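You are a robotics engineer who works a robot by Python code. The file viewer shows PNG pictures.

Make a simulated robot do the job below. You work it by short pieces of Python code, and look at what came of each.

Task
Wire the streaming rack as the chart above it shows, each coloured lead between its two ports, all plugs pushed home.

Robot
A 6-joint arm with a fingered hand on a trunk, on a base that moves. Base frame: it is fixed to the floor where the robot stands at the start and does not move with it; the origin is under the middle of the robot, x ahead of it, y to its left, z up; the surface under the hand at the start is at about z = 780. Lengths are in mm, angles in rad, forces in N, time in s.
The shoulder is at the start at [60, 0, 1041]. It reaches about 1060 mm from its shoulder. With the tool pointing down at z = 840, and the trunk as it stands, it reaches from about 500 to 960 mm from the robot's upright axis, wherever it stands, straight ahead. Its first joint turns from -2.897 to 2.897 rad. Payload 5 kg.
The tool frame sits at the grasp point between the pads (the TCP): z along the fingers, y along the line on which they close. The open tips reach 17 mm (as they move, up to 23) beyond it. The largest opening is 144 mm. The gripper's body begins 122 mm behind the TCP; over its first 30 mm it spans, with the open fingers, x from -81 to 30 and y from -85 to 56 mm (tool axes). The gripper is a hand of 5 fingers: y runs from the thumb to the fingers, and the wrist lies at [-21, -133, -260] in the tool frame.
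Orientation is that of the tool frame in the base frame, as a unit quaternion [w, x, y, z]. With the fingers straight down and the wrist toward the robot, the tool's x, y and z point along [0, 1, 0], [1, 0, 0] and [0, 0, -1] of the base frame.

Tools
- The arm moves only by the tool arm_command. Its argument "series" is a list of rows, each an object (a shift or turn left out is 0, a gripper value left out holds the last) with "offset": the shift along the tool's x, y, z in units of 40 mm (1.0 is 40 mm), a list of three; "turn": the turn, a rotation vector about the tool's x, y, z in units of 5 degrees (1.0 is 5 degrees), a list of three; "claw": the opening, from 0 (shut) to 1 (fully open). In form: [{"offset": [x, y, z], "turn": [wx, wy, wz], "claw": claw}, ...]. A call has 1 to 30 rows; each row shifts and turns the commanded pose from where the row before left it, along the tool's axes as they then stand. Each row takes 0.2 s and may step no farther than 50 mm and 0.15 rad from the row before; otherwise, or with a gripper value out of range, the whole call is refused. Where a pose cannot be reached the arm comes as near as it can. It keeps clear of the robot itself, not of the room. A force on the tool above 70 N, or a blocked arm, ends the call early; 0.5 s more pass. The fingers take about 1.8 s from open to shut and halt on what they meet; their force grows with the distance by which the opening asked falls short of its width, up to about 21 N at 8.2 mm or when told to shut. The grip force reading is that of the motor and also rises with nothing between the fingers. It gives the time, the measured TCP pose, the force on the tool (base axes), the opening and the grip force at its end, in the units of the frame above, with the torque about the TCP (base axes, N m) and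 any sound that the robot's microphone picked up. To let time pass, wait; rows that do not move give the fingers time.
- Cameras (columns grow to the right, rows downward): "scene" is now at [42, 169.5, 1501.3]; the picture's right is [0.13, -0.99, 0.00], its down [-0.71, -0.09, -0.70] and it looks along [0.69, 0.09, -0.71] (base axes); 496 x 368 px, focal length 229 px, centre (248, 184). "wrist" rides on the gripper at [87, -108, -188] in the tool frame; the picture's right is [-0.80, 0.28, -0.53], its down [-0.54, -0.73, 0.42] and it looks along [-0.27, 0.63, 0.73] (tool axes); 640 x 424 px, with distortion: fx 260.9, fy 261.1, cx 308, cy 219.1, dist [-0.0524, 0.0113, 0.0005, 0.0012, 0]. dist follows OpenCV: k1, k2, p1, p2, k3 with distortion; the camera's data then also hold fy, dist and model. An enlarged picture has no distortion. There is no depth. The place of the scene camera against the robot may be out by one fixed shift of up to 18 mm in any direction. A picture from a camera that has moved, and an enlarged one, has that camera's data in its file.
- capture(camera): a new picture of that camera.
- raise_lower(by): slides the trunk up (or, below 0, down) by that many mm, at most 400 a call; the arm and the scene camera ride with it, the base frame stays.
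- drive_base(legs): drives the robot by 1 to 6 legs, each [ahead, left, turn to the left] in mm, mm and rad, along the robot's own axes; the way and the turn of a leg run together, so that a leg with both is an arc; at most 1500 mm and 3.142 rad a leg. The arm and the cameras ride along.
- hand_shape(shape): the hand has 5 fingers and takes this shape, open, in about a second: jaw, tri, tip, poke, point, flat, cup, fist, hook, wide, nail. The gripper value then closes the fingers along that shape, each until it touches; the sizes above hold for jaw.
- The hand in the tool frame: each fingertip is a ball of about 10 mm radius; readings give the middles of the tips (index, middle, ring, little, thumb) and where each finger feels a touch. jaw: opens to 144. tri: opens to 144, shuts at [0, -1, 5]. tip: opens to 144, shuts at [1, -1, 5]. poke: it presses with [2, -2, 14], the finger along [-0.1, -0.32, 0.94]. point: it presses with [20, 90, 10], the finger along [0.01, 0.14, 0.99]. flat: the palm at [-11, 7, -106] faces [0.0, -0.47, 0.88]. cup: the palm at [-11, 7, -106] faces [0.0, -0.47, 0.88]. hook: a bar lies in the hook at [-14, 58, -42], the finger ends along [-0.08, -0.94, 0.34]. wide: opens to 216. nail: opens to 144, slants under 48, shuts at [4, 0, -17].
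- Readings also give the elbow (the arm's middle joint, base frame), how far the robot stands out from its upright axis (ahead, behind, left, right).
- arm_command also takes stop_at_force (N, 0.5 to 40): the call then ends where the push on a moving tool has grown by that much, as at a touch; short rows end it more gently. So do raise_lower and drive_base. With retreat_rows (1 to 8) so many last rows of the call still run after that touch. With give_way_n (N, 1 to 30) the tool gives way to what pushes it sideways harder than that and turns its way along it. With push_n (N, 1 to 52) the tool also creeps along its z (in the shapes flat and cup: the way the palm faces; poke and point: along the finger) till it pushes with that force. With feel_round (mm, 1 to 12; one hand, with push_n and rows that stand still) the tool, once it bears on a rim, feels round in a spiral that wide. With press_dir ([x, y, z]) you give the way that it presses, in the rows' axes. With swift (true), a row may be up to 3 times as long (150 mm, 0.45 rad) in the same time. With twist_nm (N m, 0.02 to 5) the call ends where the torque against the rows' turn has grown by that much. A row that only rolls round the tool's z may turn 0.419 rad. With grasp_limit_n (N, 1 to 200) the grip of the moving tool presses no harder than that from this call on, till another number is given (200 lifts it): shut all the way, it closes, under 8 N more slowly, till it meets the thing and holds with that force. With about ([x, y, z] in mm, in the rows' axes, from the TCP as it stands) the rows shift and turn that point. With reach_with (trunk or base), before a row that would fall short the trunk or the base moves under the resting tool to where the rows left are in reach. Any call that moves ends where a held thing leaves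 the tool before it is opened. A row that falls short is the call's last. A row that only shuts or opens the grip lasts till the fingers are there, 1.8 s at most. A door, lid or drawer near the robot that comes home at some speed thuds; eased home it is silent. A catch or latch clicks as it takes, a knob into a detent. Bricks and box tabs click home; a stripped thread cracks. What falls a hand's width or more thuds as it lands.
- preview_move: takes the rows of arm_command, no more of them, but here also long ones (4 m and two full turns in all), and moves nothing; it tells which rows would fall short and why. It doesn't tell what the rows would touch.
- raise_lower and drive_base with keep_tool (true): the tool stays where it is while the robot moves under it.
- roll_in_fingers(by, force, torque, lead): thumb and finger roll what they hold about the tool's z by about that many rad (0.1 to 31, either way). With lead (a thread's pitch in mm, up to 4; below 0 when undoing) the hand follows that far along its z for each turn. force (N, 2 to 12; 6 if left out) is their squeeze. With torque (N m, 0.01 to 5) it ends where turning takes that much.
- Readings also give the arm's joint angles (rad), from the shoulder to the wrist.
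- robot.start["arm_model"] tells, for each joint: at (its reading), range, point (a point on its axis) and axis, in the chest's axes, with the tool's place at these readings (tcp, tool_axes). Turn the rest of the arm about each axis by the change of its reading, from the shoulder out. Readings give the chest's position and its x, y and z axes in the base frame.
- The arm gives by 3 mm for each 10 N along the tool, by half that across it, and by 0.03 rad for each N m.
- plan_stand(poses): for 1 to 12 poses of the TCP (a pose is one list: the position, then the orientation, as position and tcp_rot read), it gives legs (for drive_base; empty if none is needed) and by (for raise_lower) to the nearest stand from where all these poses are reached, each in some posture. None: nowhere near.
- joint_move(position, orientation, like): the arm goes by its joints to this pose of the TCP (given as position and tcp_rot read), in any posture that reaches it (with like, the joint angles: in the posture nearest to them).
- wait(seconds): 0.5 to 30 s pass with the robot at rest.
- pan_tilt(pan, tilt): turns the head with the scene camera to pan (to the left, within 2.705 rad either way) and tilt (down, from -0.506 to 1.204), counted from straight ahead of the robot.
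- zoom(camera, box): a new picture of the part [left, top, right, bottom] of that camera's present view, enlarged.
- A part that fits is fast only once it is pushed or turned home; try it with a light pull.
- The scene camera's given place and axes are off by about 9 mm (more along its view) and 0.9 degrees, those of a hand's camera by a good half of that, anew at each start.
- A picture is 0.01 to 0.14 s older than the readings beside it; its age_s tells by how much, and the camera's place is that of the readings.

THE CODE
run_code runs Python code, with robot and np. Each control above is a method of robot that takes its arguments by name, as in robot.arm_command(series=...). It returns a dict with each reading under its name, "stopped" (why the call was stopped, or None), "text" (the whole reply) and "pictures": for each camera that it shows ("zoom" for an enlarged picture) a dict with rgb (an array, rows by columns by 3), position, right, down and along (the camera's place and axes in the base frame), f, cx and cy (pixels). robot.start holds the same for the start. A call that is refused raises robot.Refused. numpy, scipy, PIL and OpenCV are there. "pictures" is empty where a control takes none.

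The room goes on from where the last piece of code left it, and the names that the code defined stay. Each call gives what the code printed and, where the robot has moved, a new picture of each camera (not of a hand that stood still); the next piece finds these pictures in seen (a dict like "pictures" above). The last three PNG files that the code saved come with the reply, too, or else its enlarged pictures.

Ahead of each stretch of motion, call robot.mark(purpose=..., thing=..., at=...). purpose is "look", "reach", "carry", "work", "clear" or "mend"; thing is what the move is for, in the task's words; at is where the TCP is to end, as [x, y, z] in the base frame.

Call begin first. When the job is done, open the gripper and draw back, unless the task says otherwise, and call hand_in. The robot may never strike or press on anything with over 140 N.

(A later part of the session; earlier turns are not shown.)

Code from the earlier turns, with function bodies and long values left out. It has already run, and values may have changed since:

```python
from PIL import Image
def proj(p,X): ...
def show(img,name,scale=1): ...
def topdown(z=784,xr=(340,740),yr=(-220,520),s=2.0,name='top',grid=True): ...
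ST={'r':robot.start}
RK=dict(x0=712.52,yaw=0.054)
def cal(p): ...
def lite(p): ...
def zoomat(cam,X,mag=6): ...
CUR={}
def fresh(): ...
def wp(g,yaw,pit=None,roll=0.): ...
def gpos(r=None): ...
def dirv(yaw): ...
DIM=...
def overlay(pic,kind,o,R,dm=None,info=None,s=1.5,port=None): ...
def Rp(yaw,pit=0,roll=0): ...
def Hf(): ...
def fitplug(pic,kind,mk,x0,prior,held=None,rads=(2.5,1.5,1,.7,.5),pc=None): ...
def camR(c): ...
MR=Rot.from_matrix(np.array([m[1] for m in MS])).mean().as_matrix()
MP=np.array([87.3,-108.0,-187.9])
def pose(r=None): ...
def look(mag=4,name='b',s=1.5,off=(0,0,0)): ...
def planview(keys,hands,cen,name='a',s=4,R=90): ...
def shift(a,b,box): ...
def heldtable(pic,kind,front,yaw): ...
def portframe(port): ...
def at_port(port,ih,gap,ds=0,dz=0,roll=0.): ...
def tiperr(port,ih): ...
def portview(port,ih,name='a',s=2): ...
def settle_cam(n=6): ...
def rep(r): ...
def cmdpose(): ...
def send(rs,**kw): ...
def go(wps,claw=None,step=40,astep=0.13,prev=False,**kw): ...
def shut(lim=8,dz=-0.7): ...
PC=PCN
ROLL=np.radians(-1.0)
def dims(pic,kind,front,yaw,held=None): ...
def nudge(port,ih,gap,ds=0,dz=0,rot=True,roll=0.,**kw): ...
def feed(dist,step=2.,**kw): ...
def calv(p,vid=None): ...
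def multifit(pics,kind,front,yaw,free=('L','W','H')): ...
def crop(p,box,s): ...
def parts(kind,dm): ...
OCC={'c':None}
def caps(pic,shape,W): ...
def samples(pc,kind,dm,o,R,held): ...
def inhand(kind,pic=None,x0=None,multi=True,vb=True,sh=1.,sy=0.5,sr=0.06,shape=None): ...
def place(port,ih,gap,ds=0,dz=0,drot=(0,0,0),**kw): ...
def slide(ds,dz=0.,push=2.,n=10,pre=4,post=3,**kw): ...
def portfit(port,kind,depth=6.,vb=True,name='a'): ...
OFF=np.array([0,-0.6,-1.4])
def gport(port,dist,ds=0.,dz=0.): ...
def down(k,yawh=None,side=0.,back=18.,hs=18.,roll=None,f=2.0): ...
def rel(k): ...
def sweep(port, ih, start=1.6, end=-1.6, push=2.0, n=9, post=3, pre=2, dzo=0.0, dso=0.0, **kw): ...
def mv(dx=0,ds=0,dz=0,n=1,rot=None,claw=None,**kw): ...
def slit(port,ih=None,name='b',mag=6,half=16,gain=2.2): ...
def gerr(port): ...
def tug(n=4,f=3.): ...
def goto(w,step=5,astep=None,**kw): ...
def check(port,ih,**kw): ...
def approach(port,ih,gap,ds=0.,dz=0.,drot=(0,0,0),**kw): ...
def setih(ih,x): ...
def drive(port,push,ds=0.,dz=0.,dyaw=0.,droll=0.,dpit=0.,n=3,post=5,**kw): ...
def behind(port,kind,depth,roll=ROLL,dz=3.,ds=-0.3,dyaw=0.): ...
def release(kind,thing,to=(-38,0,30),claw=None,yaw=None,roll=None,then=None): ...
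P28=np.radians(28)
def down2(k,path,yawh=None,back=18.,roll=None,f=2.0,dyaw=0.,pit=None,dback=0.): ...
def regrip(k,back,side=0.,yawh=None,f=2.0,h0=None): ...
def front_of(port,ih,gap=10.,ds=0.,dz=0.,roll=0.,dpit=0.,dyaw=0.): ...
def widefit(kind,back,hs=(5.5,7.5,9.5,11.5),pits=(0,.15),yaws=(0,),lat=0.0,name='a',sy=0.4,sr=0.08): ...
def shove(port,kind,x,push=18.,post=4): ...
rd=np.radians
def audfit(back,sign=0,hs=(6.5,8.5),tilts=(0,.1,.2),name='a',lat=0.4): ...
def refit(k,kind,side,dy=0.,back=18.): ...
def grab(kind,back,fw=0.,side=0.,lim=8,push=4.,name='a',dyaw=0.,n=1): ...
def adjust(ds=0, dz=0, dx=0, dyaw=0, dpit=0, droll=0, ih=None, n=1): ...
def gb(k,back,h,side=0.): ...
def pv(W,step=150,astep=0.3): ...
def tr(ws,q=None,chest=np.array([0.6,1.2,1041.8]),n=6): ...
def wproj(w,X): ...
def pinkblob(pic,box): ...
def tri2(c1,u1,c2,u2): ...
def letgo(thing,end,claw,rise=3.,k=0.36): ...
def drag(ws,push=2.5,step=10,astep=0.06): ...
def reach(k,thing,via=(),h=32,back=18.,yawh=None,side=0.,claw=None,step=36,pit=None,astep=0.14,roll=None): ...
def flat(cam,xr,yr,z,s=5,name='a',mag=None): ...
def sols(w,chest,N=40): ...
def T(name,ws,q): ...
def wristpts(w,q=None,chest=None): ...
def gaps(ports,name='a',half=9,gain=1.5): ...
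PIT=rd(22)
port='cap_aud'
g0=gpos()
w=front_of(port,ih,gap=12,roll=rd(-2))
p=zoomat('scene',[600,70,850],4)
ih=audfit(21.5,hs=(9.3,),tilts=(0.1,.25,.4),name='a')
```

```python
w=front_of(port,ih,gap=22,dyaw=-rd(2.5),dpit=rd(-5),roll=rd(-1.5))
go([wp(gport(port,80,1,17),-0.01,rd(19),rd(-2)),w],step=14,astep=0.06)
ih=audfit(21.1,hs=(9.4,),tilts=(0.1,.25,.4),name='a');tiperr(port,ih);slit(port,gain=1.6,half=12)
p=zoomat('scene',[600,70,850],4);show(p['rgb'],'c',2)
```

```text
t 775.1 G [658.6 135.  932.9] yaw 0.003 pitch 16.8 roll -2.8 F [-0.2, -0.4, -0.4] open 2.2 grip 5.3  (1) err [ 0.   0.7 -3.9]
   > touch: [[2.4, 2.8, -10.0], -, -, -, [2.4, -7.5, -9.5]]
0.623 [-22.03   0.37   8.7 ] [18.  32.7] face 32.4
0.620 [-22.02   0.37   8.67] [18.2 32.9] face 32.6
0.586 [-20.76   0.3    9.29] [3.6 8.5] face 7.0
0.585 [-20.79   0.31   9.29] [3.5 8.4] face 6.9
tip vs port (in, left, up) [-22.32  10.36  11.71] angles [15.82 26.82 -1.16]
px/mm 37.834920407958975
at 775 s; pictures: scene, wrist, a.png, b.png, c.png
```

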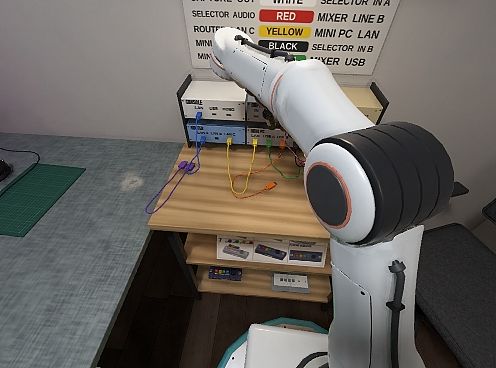

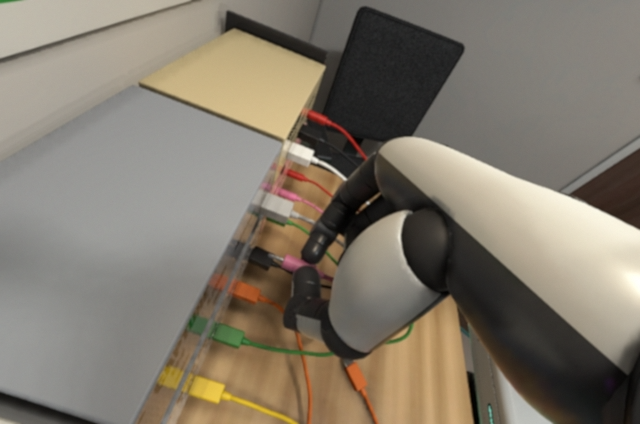

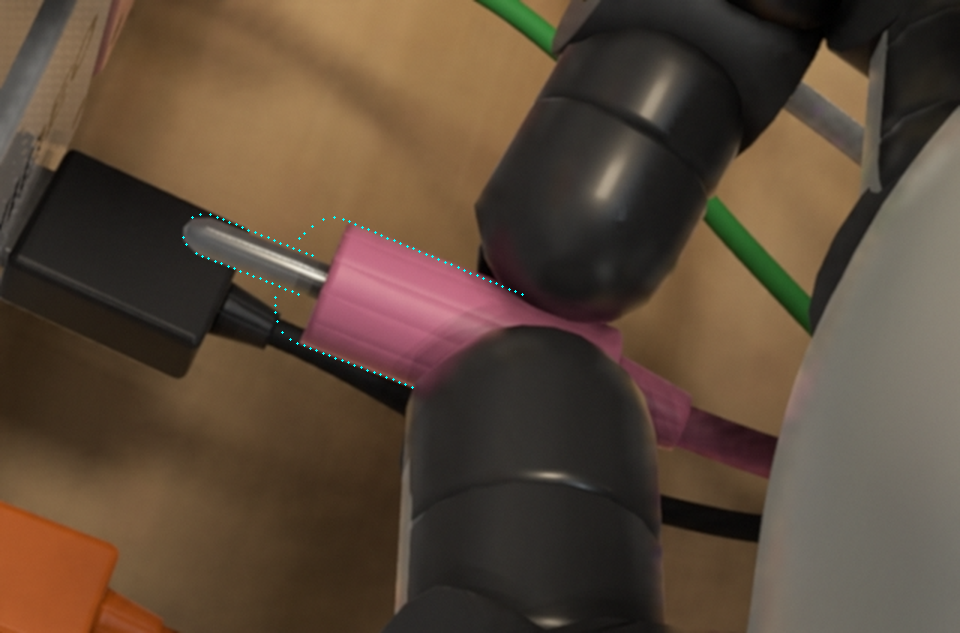

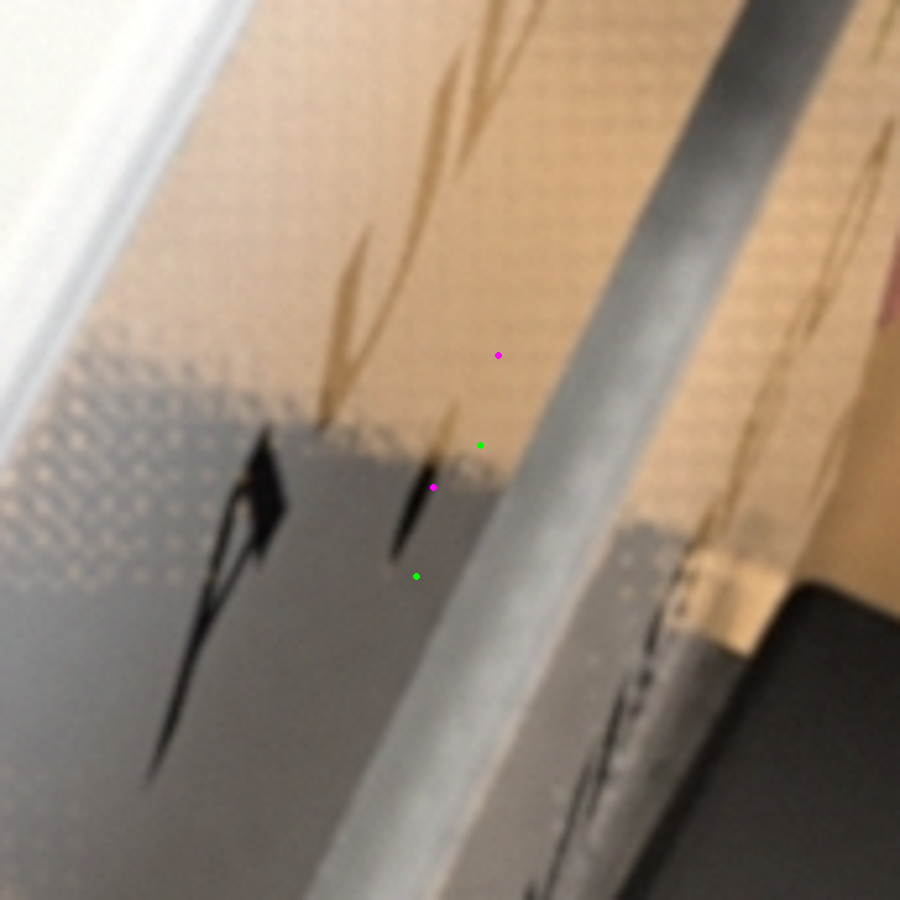

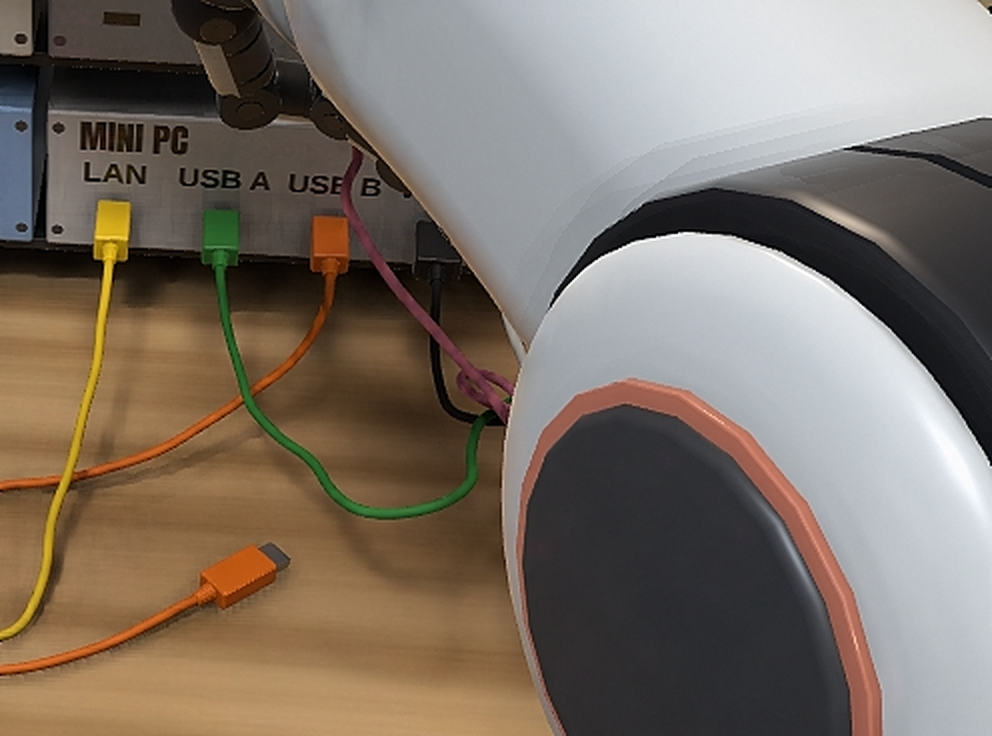

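```python
ih=setih(ih,[-20.95,0.33,9.33,rd(2.9),rd(7.3),0]);e=tiperr(port,ih)
d=OFF+[-3.5,0.4,-0.2]-e
adjust(dx=d[0],ds=d[1],dz=d[2],dyaw=-rd(0.4),dpit=-rd(1.0),ih=ih,n=3)
ih2=audfit(21.0,hs=(9.4,),tilts=(0.05,.13),name='a');tiperr(port,ih2);tiperr(port,ih);slit(port,gain=1.6,half=12)
```

```text
tip vs port (in, left, up) [-21.93   0.52  -4.91] angles [ 0.36  1.92 -2.52]
t 776.3 G [678.3 134.1 940.6] yaw 0.003 pitch 15.9 roll -2.6 F [-0.9, 0.5, -0.6] open 2.2 grip 5.2  (1) err [ 1.1 -0.5 -0.1]
   > touch: [[1.8, 3.3, -9.9], -, -, -, [1.9, -6.4, -9.4]]
0.630 [-20.25   0.28   9.37] [ 5.5 11.9] face 10.9
0.630 [-20.25   0.28   9.39] [ 5.5 12. ] face 11.0
0.629 [-20.23   0.28   9.35] [ 5.6 12. ] face 11.0
0.629 [-20.22   0.28   9.4 ] [ 5.6 12.2] face 11.2
tip vs port (in, left, up) [-2.63  0.5   4.92] angles [ 3.05  5.56 -1.97]
tip vs port (in, left, up) [-2.48 -1.26  2.28] angles [ 0.31  1.1  -2.24]
px/mm 37.508920648680466
at 776 s; pictures: scene, wrist, a.png, b.png
```

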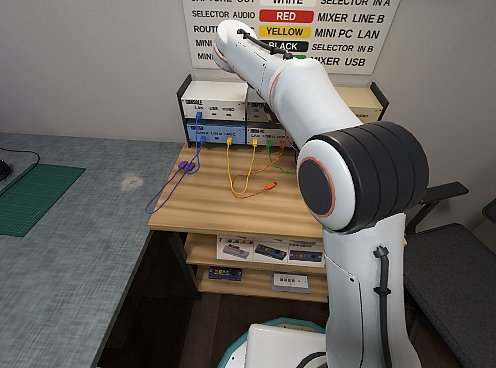

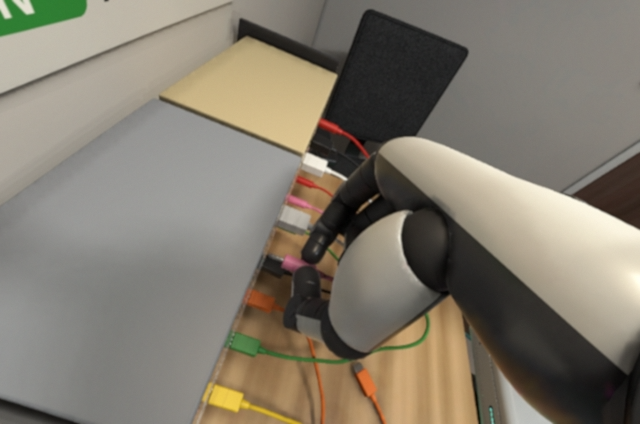

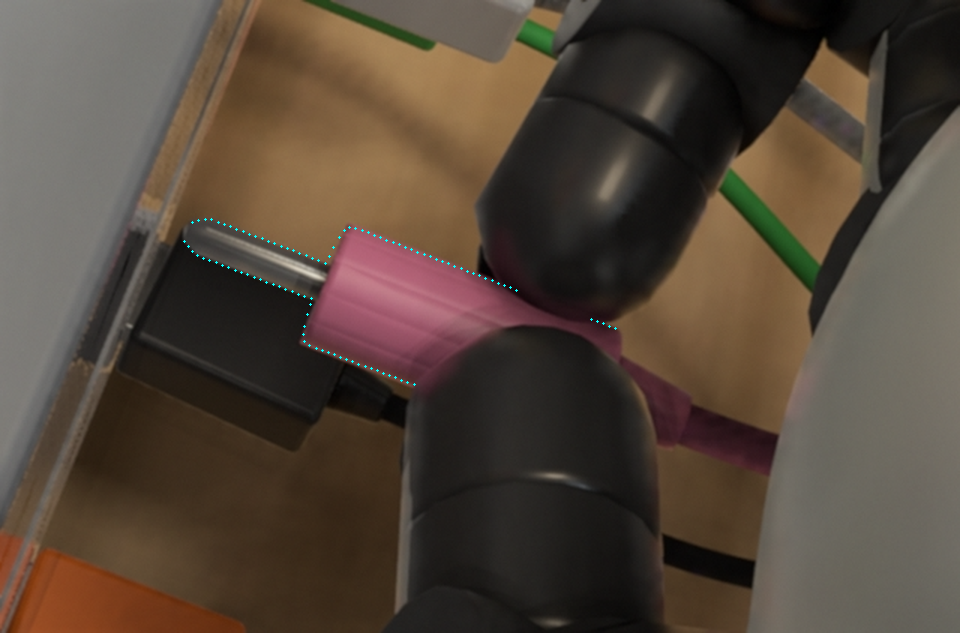

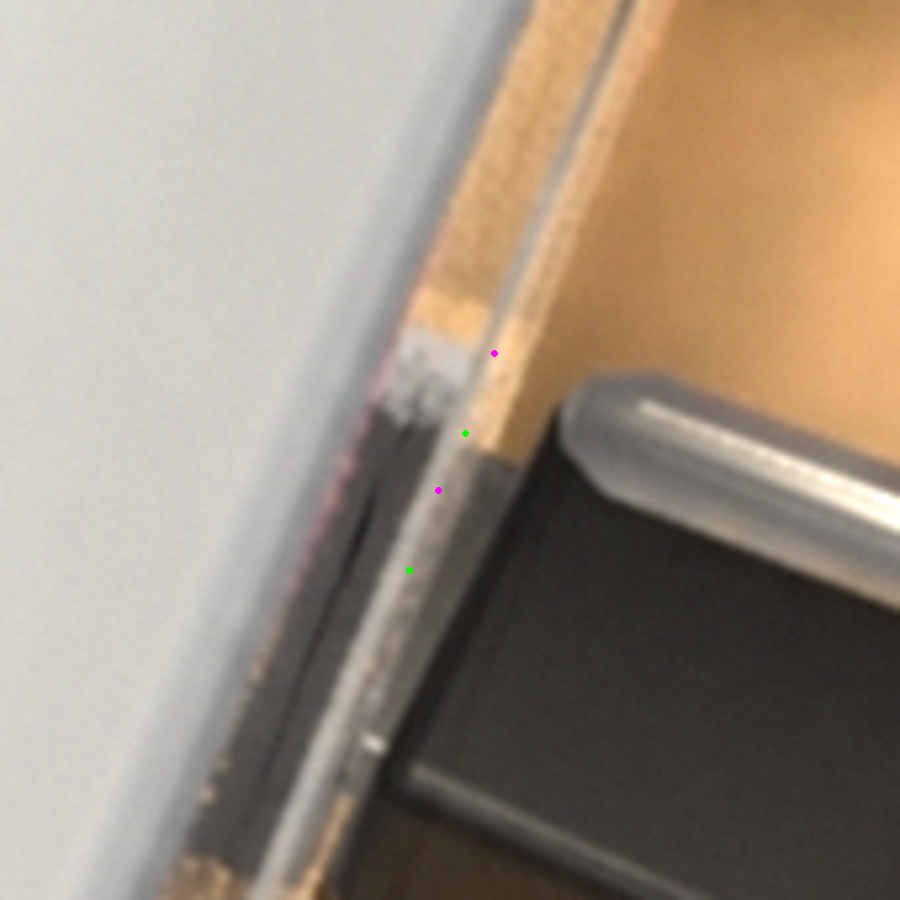

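```python
p,R=pose();fr=p+R@ih['o'];pic=zoomat('wrist',fr,6);pc=cal(pic);c=proj(pc,fr)[0];s=pc['f']/((fr-pc['position'])@pc['along']);h=int(10*s)
im=(255*np.clip(pic['rgb']/255.*1.3,0,1)**0.6).astype(np.uint8)
Image.fromarray(im).crop((int(c[0]-h),int(c[1]-h),int(c[0]+h),int(c[1]+h))).resize((900,900),Image.BICUBIC).save('a.png');print(450*s/h,s)
bk=p+R@(ih['o']+ih['R']@[-30,0,0]);c=proj(pc,bk)[0];h=int(12*s)
Image.fromarray(im).crop((int(c[0]-h),int(c[1]-h),int(c[0]+h),int(c[1]+h))).resize((900,900),Image.BICUBIC).save('b.png')
```

```text
45.23143688774507 7.036001293649233
at 776 s; pictures: a.png, b.png
```

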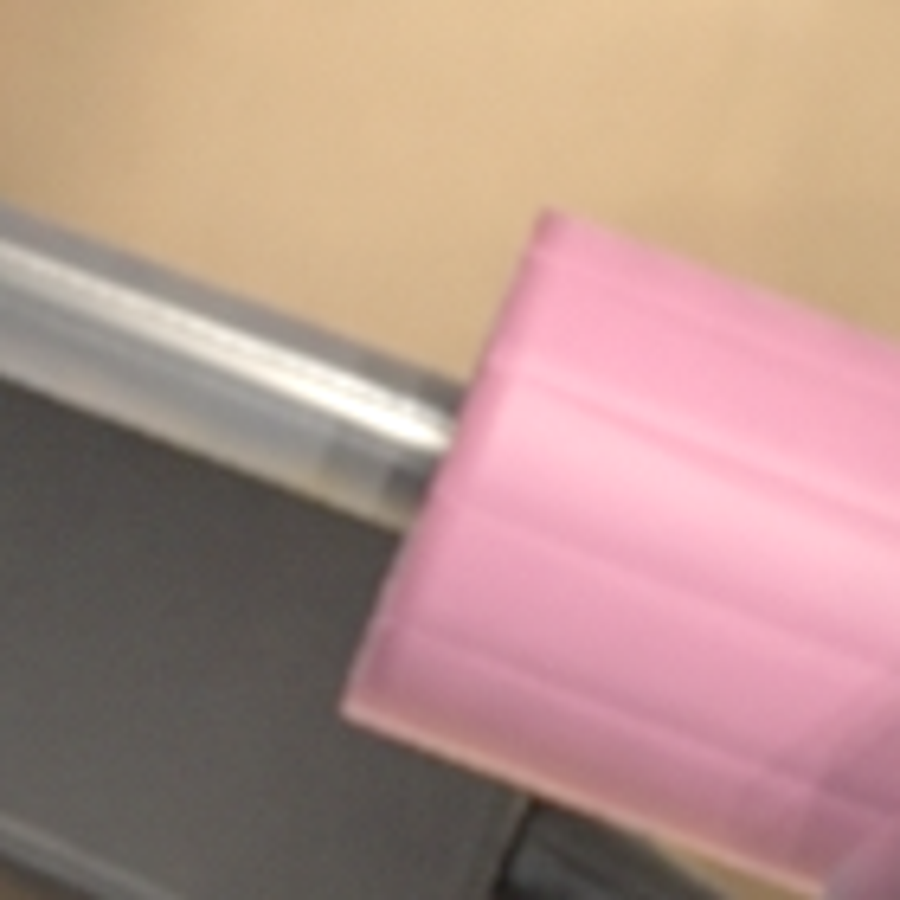

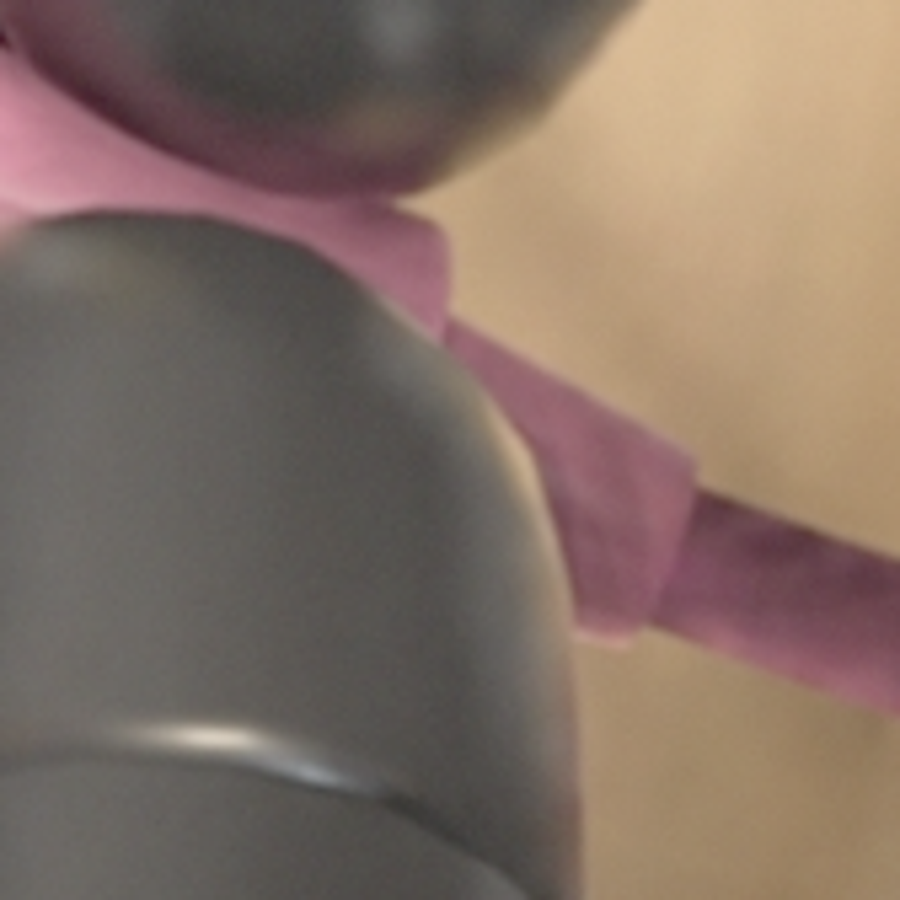

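```python
def audfit2(back,fa,name='a',lat=0.4,h=9.35):
    fresh();pic=zoomat('wrist',gpos()+pose()[1]@Hf()@[8,0,-5],6)
    Rt=camR(pic)@MR.T;p=pic['position']-Rt@MP;H=Hf();dm=dict(DIM['aud'],r=0.25);OCC['c']=caps(pic,'nail',dm['W']-1)
    def loc(x):
        R=H@Rp(x[3],x[4],0);return PC-R@x[:3],R
    def mk(x):
        o,R=loc(x);return p+Rt@o,Rt@R,dm
    def face(x):
        o,R,_=mk(x);v=pic['position']-o;return R[:,0]@v/np.linalg.norm(v)
    x,inf=fitplug(pic,'aud',mk,np.array([-back,lat,h,0,0.05]),lambda x:np.array([(x[0]+back)/8,(x[1]-lat)/.3,(x[2]-h)/3,x[3]/.3,x[4]/.6,(face(x)-rd(fa))*600]),held=lambda x:x[0],rads=(1.6,1.0,.7,.5,.4))
    o,R=loc(x);im=overlay(pic,'aud',*mk(x),inf);show(np.array(im),name,1.0);print(np.round(x[:3],2),np.round(np.degrees(x[3:]),1),'good %.2f'%inf['good'])
    return dict(x=np.r_[x,0],o=o,R=R,kind='aud',im=im,good=inf['good'])
ih=audfit2(21.5,0.7);e=tiperr(port,ih)
d=OFF+[-2.5,0.4,-0.1]-e;print(d)
adjust(dx=d[0],ds=d[1],dz=d[2],dyaw=rd(1.2),dpit=rd(3.2),ih=ih,n=2)
ih=audfit2(21.5,0.7);e=tiperr(port,ih);slit(port,gain=1.6,half=12)
```

```text
[-21.87   0.31   9.4 ] [0.8 2.9] good 0.90
tip vs port (in, left, up) [-2.36 -2.67 -0.45] angles [-1.96 -3.2  -2.47]
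[-0.14  2.47 -1.05]
t 777.2 G [677.9 136.8 935.3] yaw 0.021 pitch 19.1 roll -2.3 F [-0.5, -1.0, 0.2] open 2.8 grip 4.6  (1) err [ 1.5  0.7 -2.3]
   > touch: [[2.4, 3.3, -9.9], -, -, -, [2.1, -7.2, -9.4]]
[-21.84   0.3    9.22] [0.7 3. ] good 0.89
tip vs port (in, left, up) [-2.05  0.75 -3.57] angles [-0.88 -0.01 -2.26]
px/mm 37.84523907522771
at 777 s; pictures: scene, wrist, a.png, b.png
```

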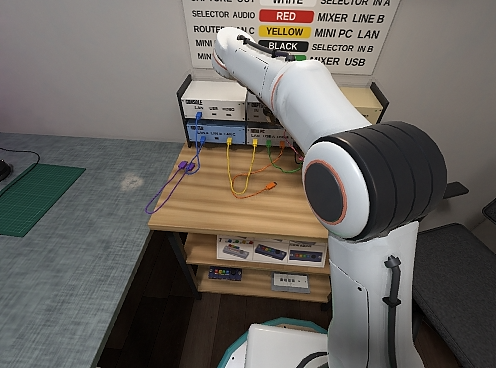

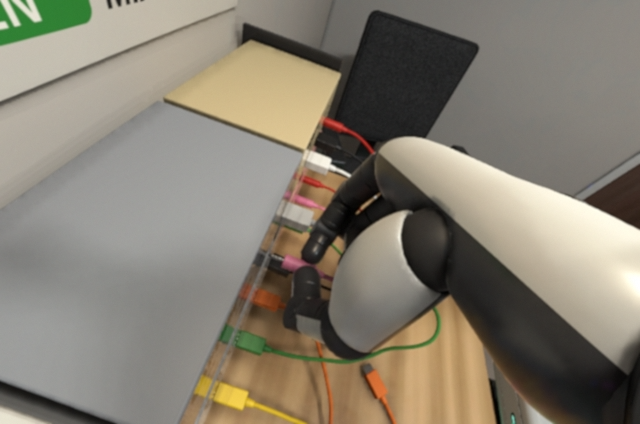

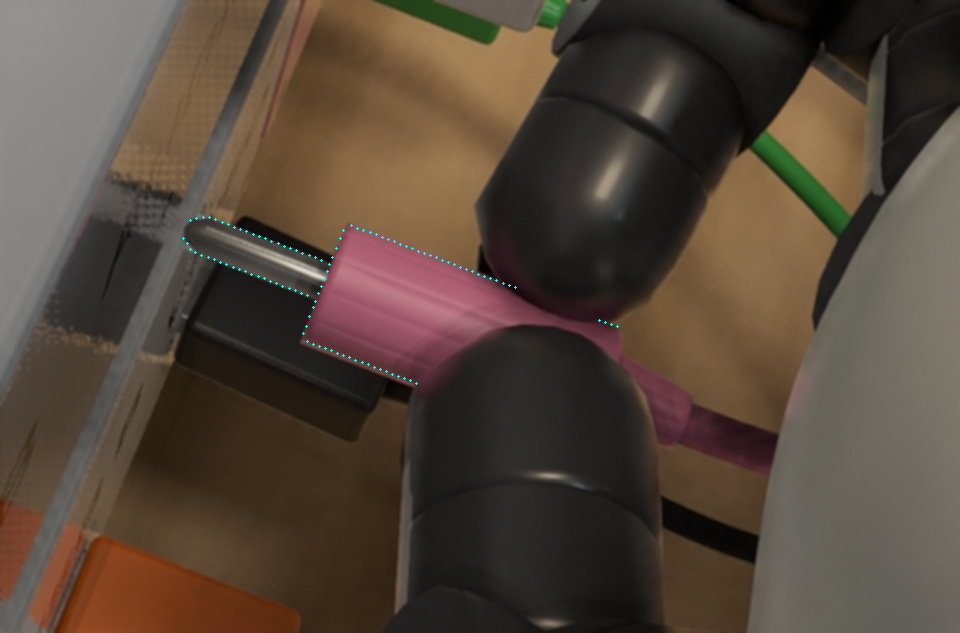

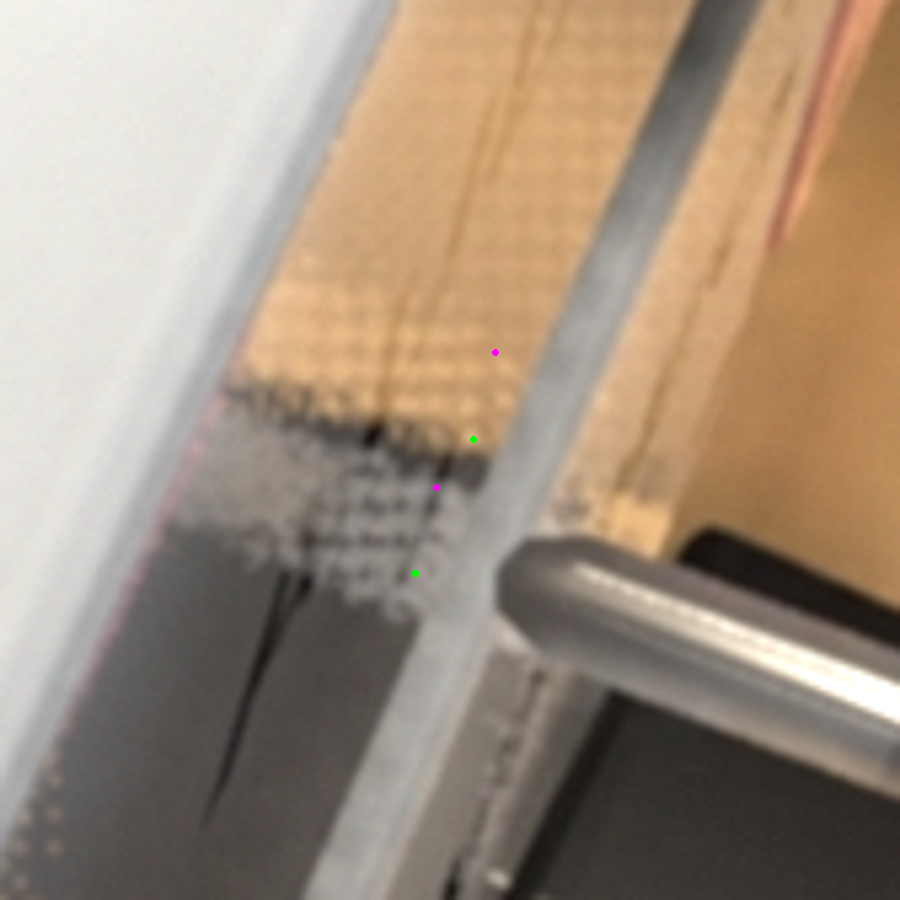

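```python
adjust(dx=0.0,ds=-0.7,dz=1.2,dyaw=rd(0.5),ih=ih,n=1)
fresh();e=tiperr(port,ih);slit(port,gain=1.6,half=12)
```

```text
t 777.7 G [675.9 135.3 937. ] yaw 0.031 pitch 19.0 roll -2.3 F [0.1, -1.1, 0.1] open 2.8 grip 5.2  (1) err [-0.6  0.2 -1.8]
   > touch: [[3.2, 3.0, -10.5], -, -, -, [2.6, -6.7, -8.5]]
tip vs port (in, left, up) [-4.19 -0.28 -1.88] angles [-0.29 -0.09 -2.31]
px/mm 37.74647569284192
at 778 s; pictures: scene, wrist, b.png
```

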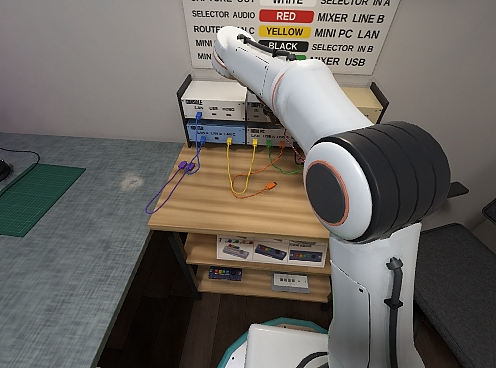

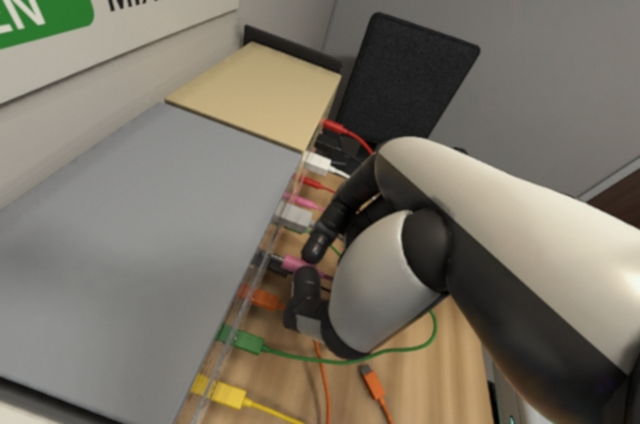

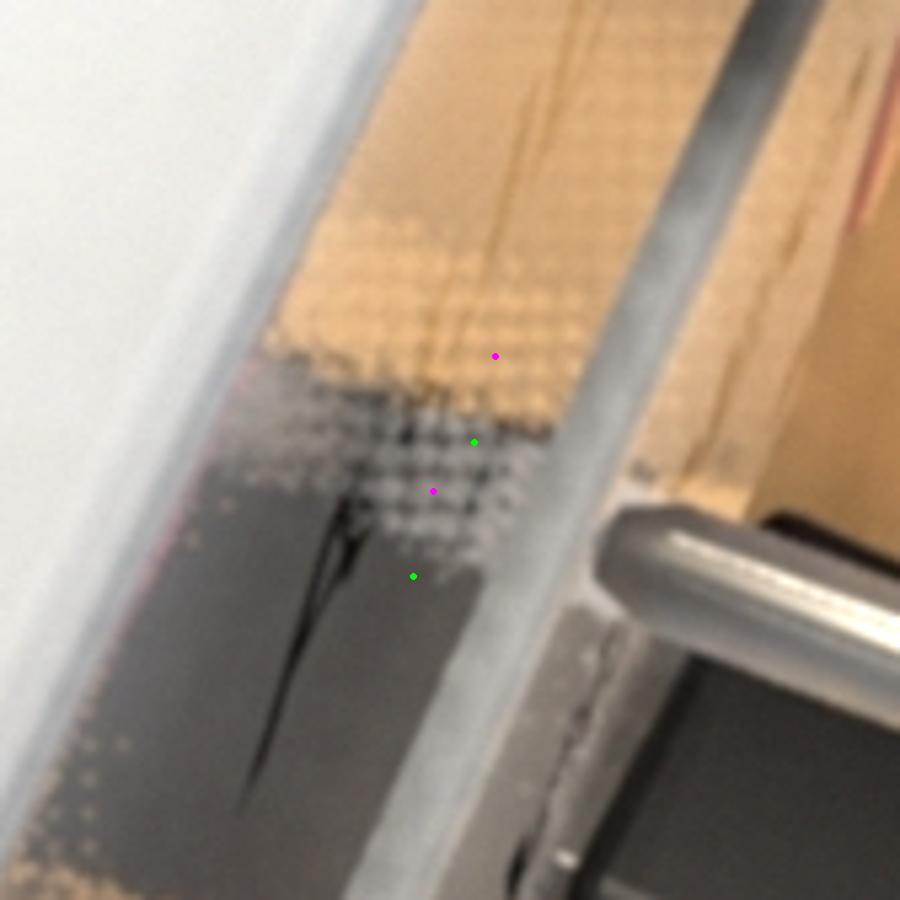

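```python
robot.mark(purpose='work',thing='pink plug into capture AUDIO',at=[float(x) for x in pose()[0]+dirv(RK['yaw'])*18])
r=drive(port,3,ds=-0.4,dz=0.4,n=1,post=9)
fresh();gerr(port);ih2=audfit2(21.5,0.7);e=tiperr(port,ih2)
```

```text
t 780.0 G [681.3 135.3 937.8] yaw 0.029 pitch 18.9 roll -2.5 F [-1.5, -0.1, -0.5] open 2.8 grip 5.0  (1) err 
   > mean force: [-0.49, -0.21, -0.13]
   > touch: [[3.1, 2.2, -9.8], -, -, -, [2.3, -6.8, -8.9]]
G vs port (in,left,up) [-35.29  -0.03   9.17]
[-21.77   0.32   9.23] [1.2 2.6] good 0.90
tip vs port (in, left, up) [ 1.11 -0.4  -1.35] angles [ 0.07 -0.52 -2.46]
at 780 s; pictures: scene, wrist, a.png
```

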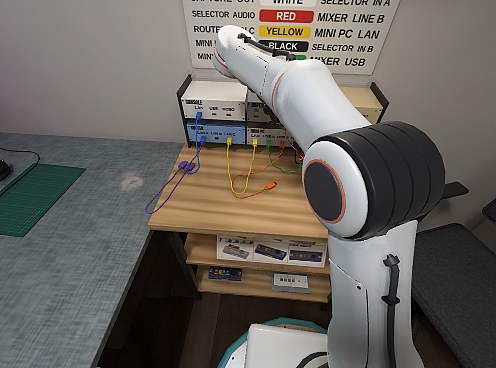

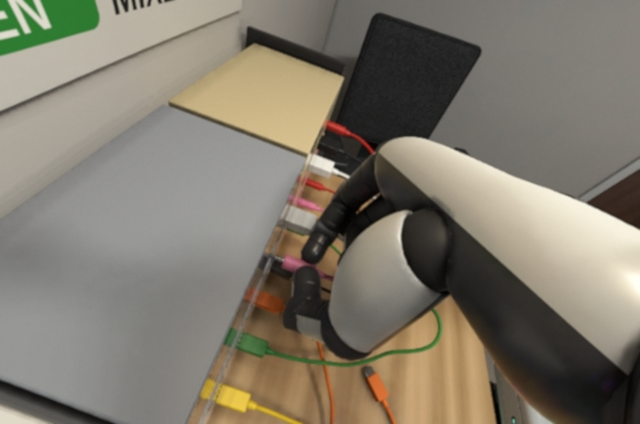

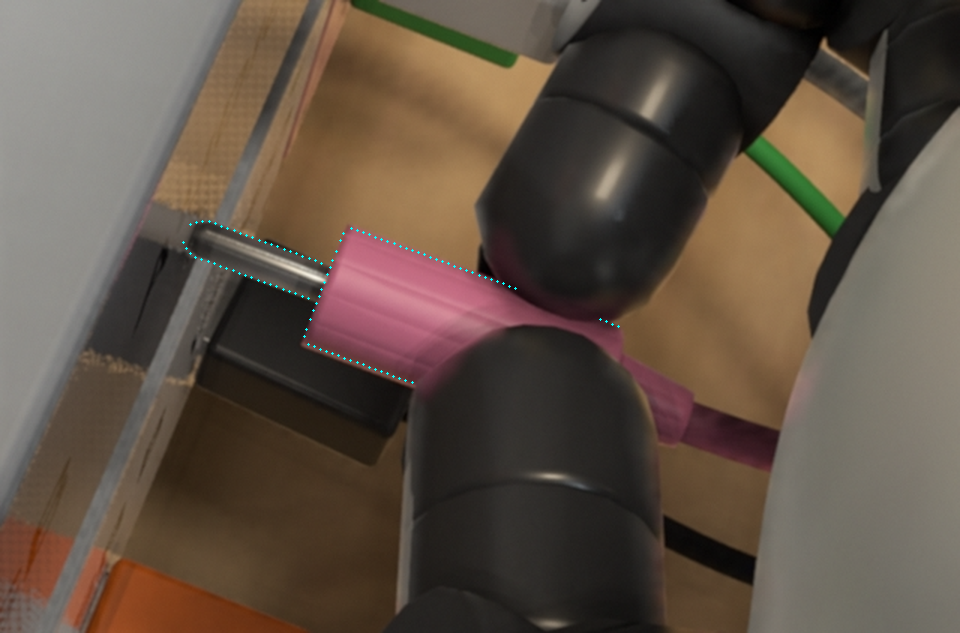

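```python
r=drive(port,5,ds=0.3,dz=-0.2,n=1,post=6,grasp_limit_n=13)
fresh();gerr(port);x=portfit(port,'aud',4.)
```

```text
t 781.9 G [684.6 135.7 938.4] yaw 0.029 pitch 18.9 roll -2.4 F [-3.6, -1.2, -0.3] open 3.0 grip 13.3  (1) err 
   > mean force: [-1.95, -0.42, 0.03]
   > touch: [[3.8, 4.2, -9.0], -, -, -, [2.8, -7.0, -8.9]]
G vs port (in,left,up) [-31.95   0.24   9.78]
in port: depth 4.4 of 14.0, left 0.5 up 0.4 deg [-0.35 -1.74 -0.03] good 1.00
at 782 s; pictures: scene, wrist, a.png
```

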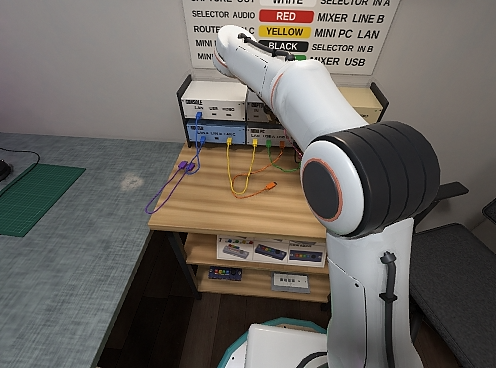

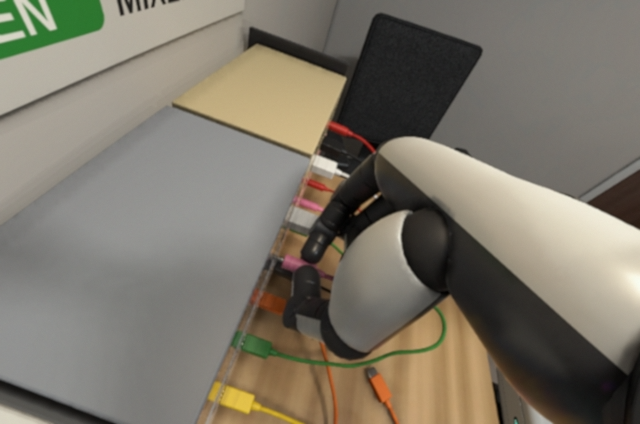

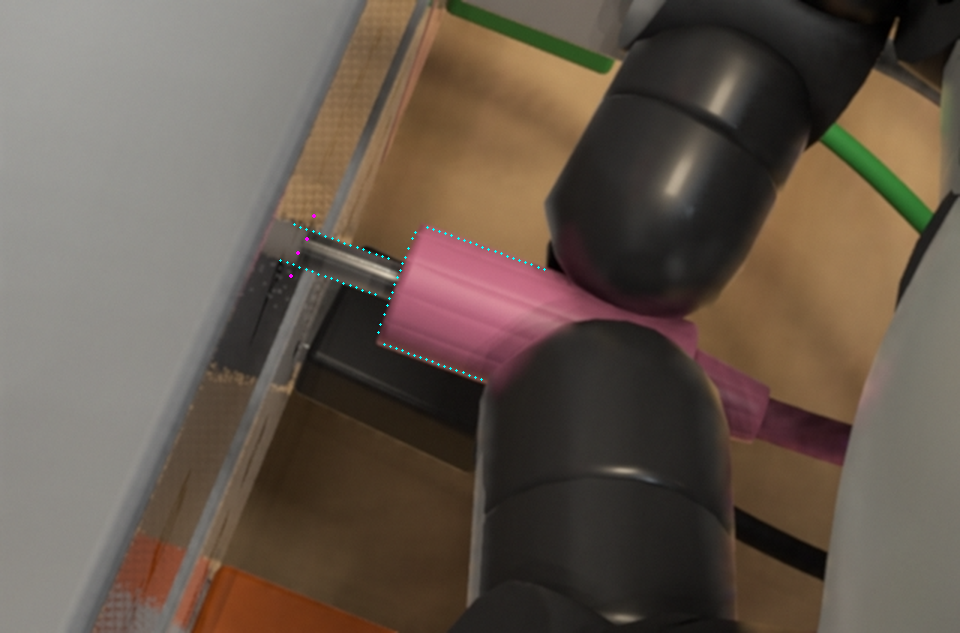

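```python
r=drive(port,11,ds=0.,dz=-0.4,droll=rd(-1.0),n=2,post=4,grasp_limit_n=14)
fresh();gerr(port);x=portfit(port,'aud',9.);print(ST['r']['torque'])
```

```text
t 783.4 G [690.3 136.2 938.3] yaw 0.028 pitch 19.0 roll -3.3 F [-6.3, 0.0, -0.1] open 2.1 grip 14.1  (1) err 
   > mean force: [-4.37, -0.28, 0.4]
   > touch: [[0.9, 4.6, -9.1], -, -, -, [1.8, -7.5, -8.7]]
G vs port (in,left,up) [-26.21   0.42   9.67]
in port: depth 9.4 of 14.0, left 0.5 up 0.3 deg [-0.49 -1.59 -0.06] good 0.98
[-0.03, -0.05, 0.01]
at 783 s; pictures: scene, wrist, a.png
```

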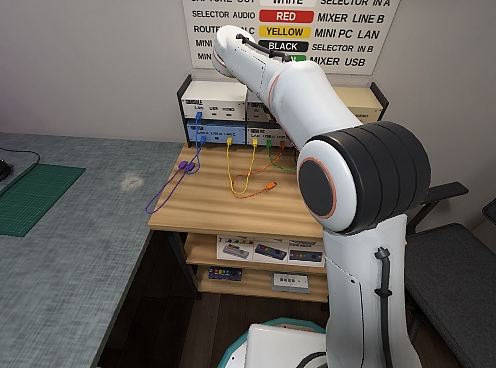

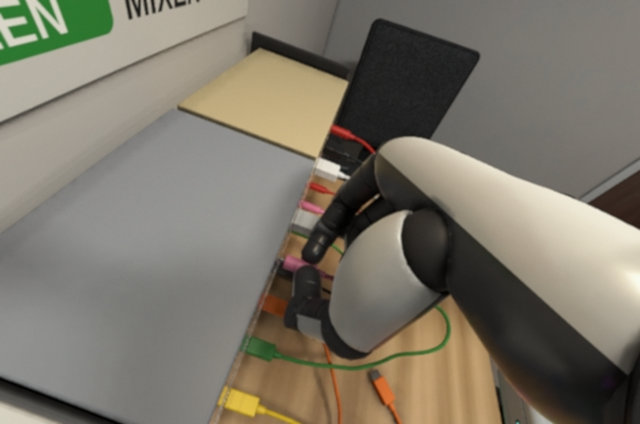

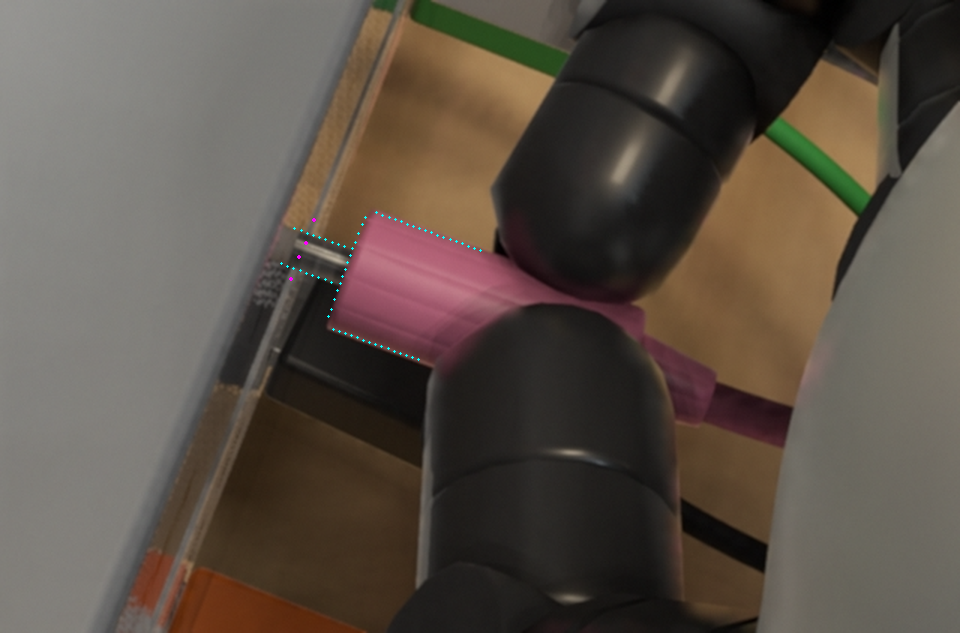

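```python
r=drive(port,15,dz=-0.3,n=1,post=6,grasp_limit_n=200)
fresh();gerr(port);x=portfit(port,'aud',13.);print(ST['r']['torque'])
```

```text
t 785.2 G [694.3 135.9 937.9] yaw 0.023 pitch 19.1 roll -3.4 F [-9.1, -3.6, 0.4] open 1.3 grip 21.1  (1) err 
   > mean force: [-10.15, -3.37, -0.07]
   > touch: [[7.1, 5.2, -8.4], -, -, -, [1.0, -5.4, -9.2]]
G vs port (in,left,up) [-22.27  -0.08   9.27]
in port: depth 12.4 of 14.0, left 0.3 up 0.3 deg [ 0.22 -1.46 -0.05] good 1.00
[-0.01, -0.05, -0.16]
at 785 s; pictures: scene, wrist, a.png
```

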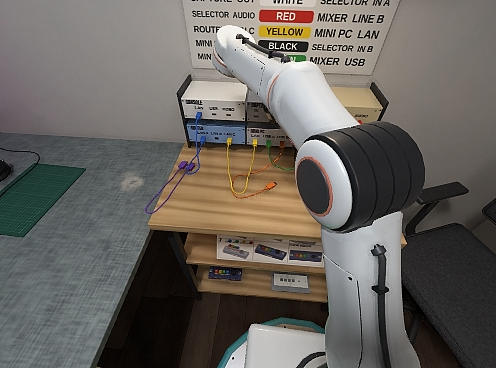

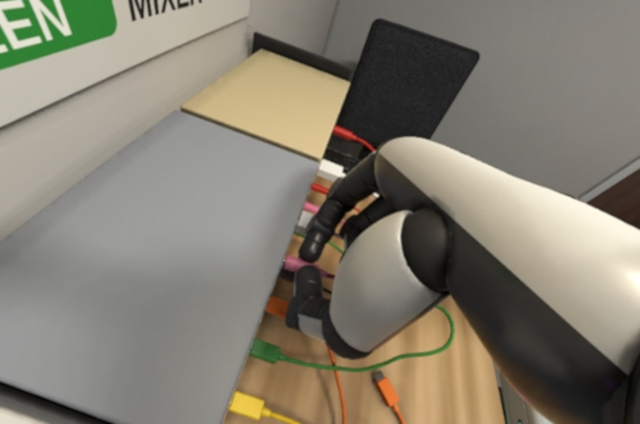

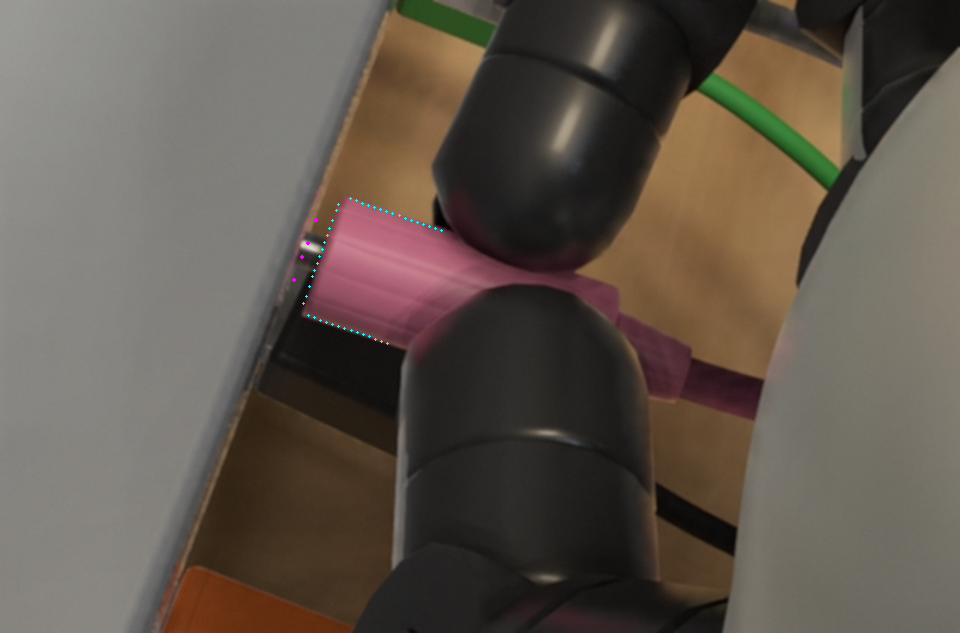

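```python
r=drive(port,16,ds=-0.9,dz=0.,droll=rd(-1.0),n=2,post=3)
fresh();gerr(port);x=portfit(port,'aud',13.5);print(ST['r']['torque'])
```

```text
t 786.6 G [696.6 135.4 937.9] yaw 0.021 pitch 19.1 roll -4.3 F [-13.3, -2.9, -1.0] open 1.9 grip 21.1  (1) err 
   > mean force: [-11.84, -3.34, -0.38]
   > touch: [[9.4, 3.6, -5.9], -, -, -, [2.1, -6.4, -6.0]]
   > heard: snap
G vs port (in,left,up) [-20.02  -0.66   9.3 ]
in port: depth 14.5 of 14.0, left 0.6 up 0.1 deg [ 0.52 -1.6  -0.07] good 0.93
[0.02, -0.12, -0.12]
at 787 s; pictures: scene, wrist, a.png
```

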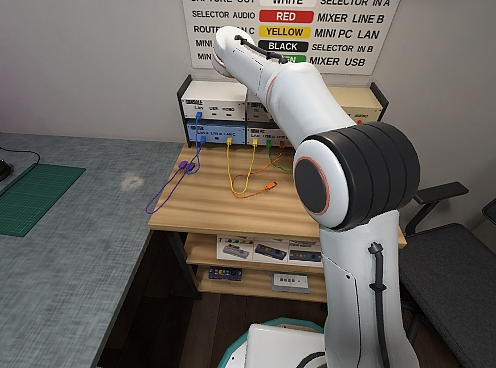

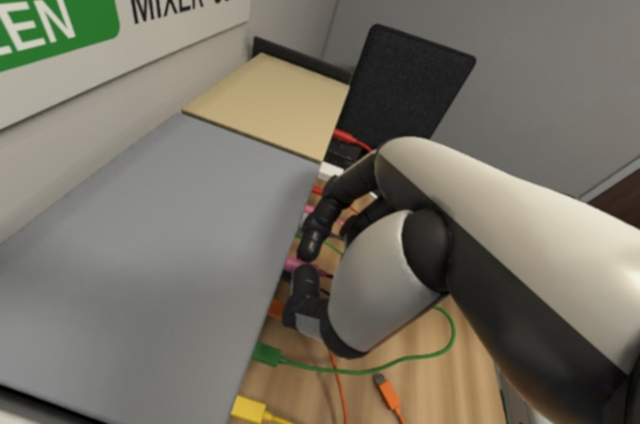

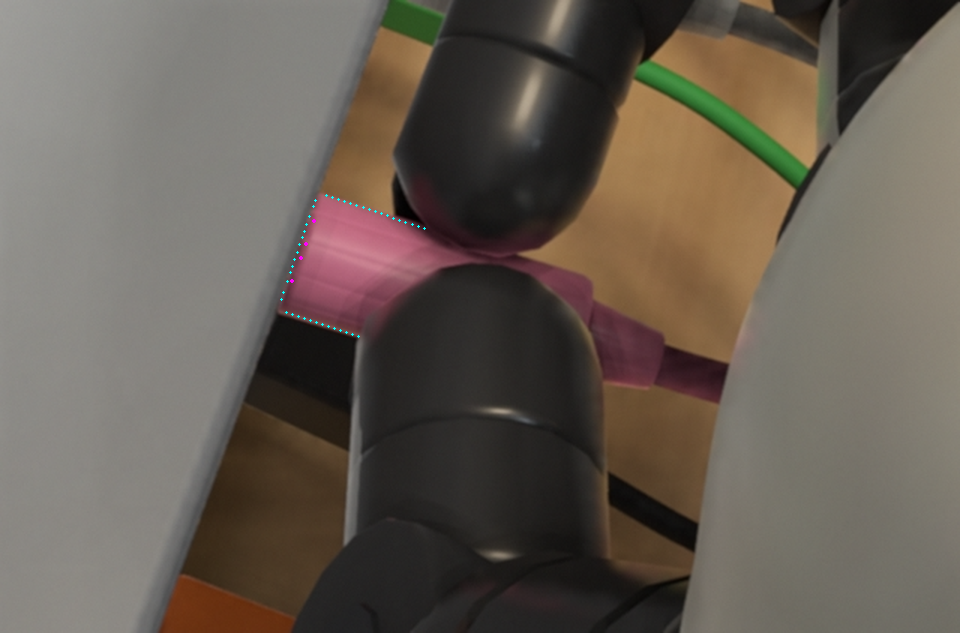

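```python
g0,a=letgo('pink plug',[660,140,975],19,rise=4.)
Rr=Rp(RK['yaw']);PIT=P28
go([wp(g0+Rr@[-4,0,13],a[0],a[1],a[2]),wp(g0+Rr@[-22,3,34],0.0,rd(21),ROLL)],step=14,claw=19)
gaps(['cap_aud','cap_out','pc_vid','pc_b','pc_a','mx_usb'])
topdown(xr=(340,740),yr=(0,520),s=2.2,name='b')
```

```text
t 788.7 G [697.4 136.5 941.2] yaw 0.028 pitch 19.0 roll -4.4 F [0.7, -0.3, 0.2] open 19.4 grip 0.0  (1) err [ 5.1  1.3 -0.8]
t 790.0 G [672.8 139.2 976.4] yaw 0.005 pitch 21.2 roll -1.0 F [0.9, -0.4, -0.3] open 19.4 grip 0.1  (1) err [-2.5  0.7  1.3]
at 790 s; pictures: scene, wrist, a.png, b.png
```

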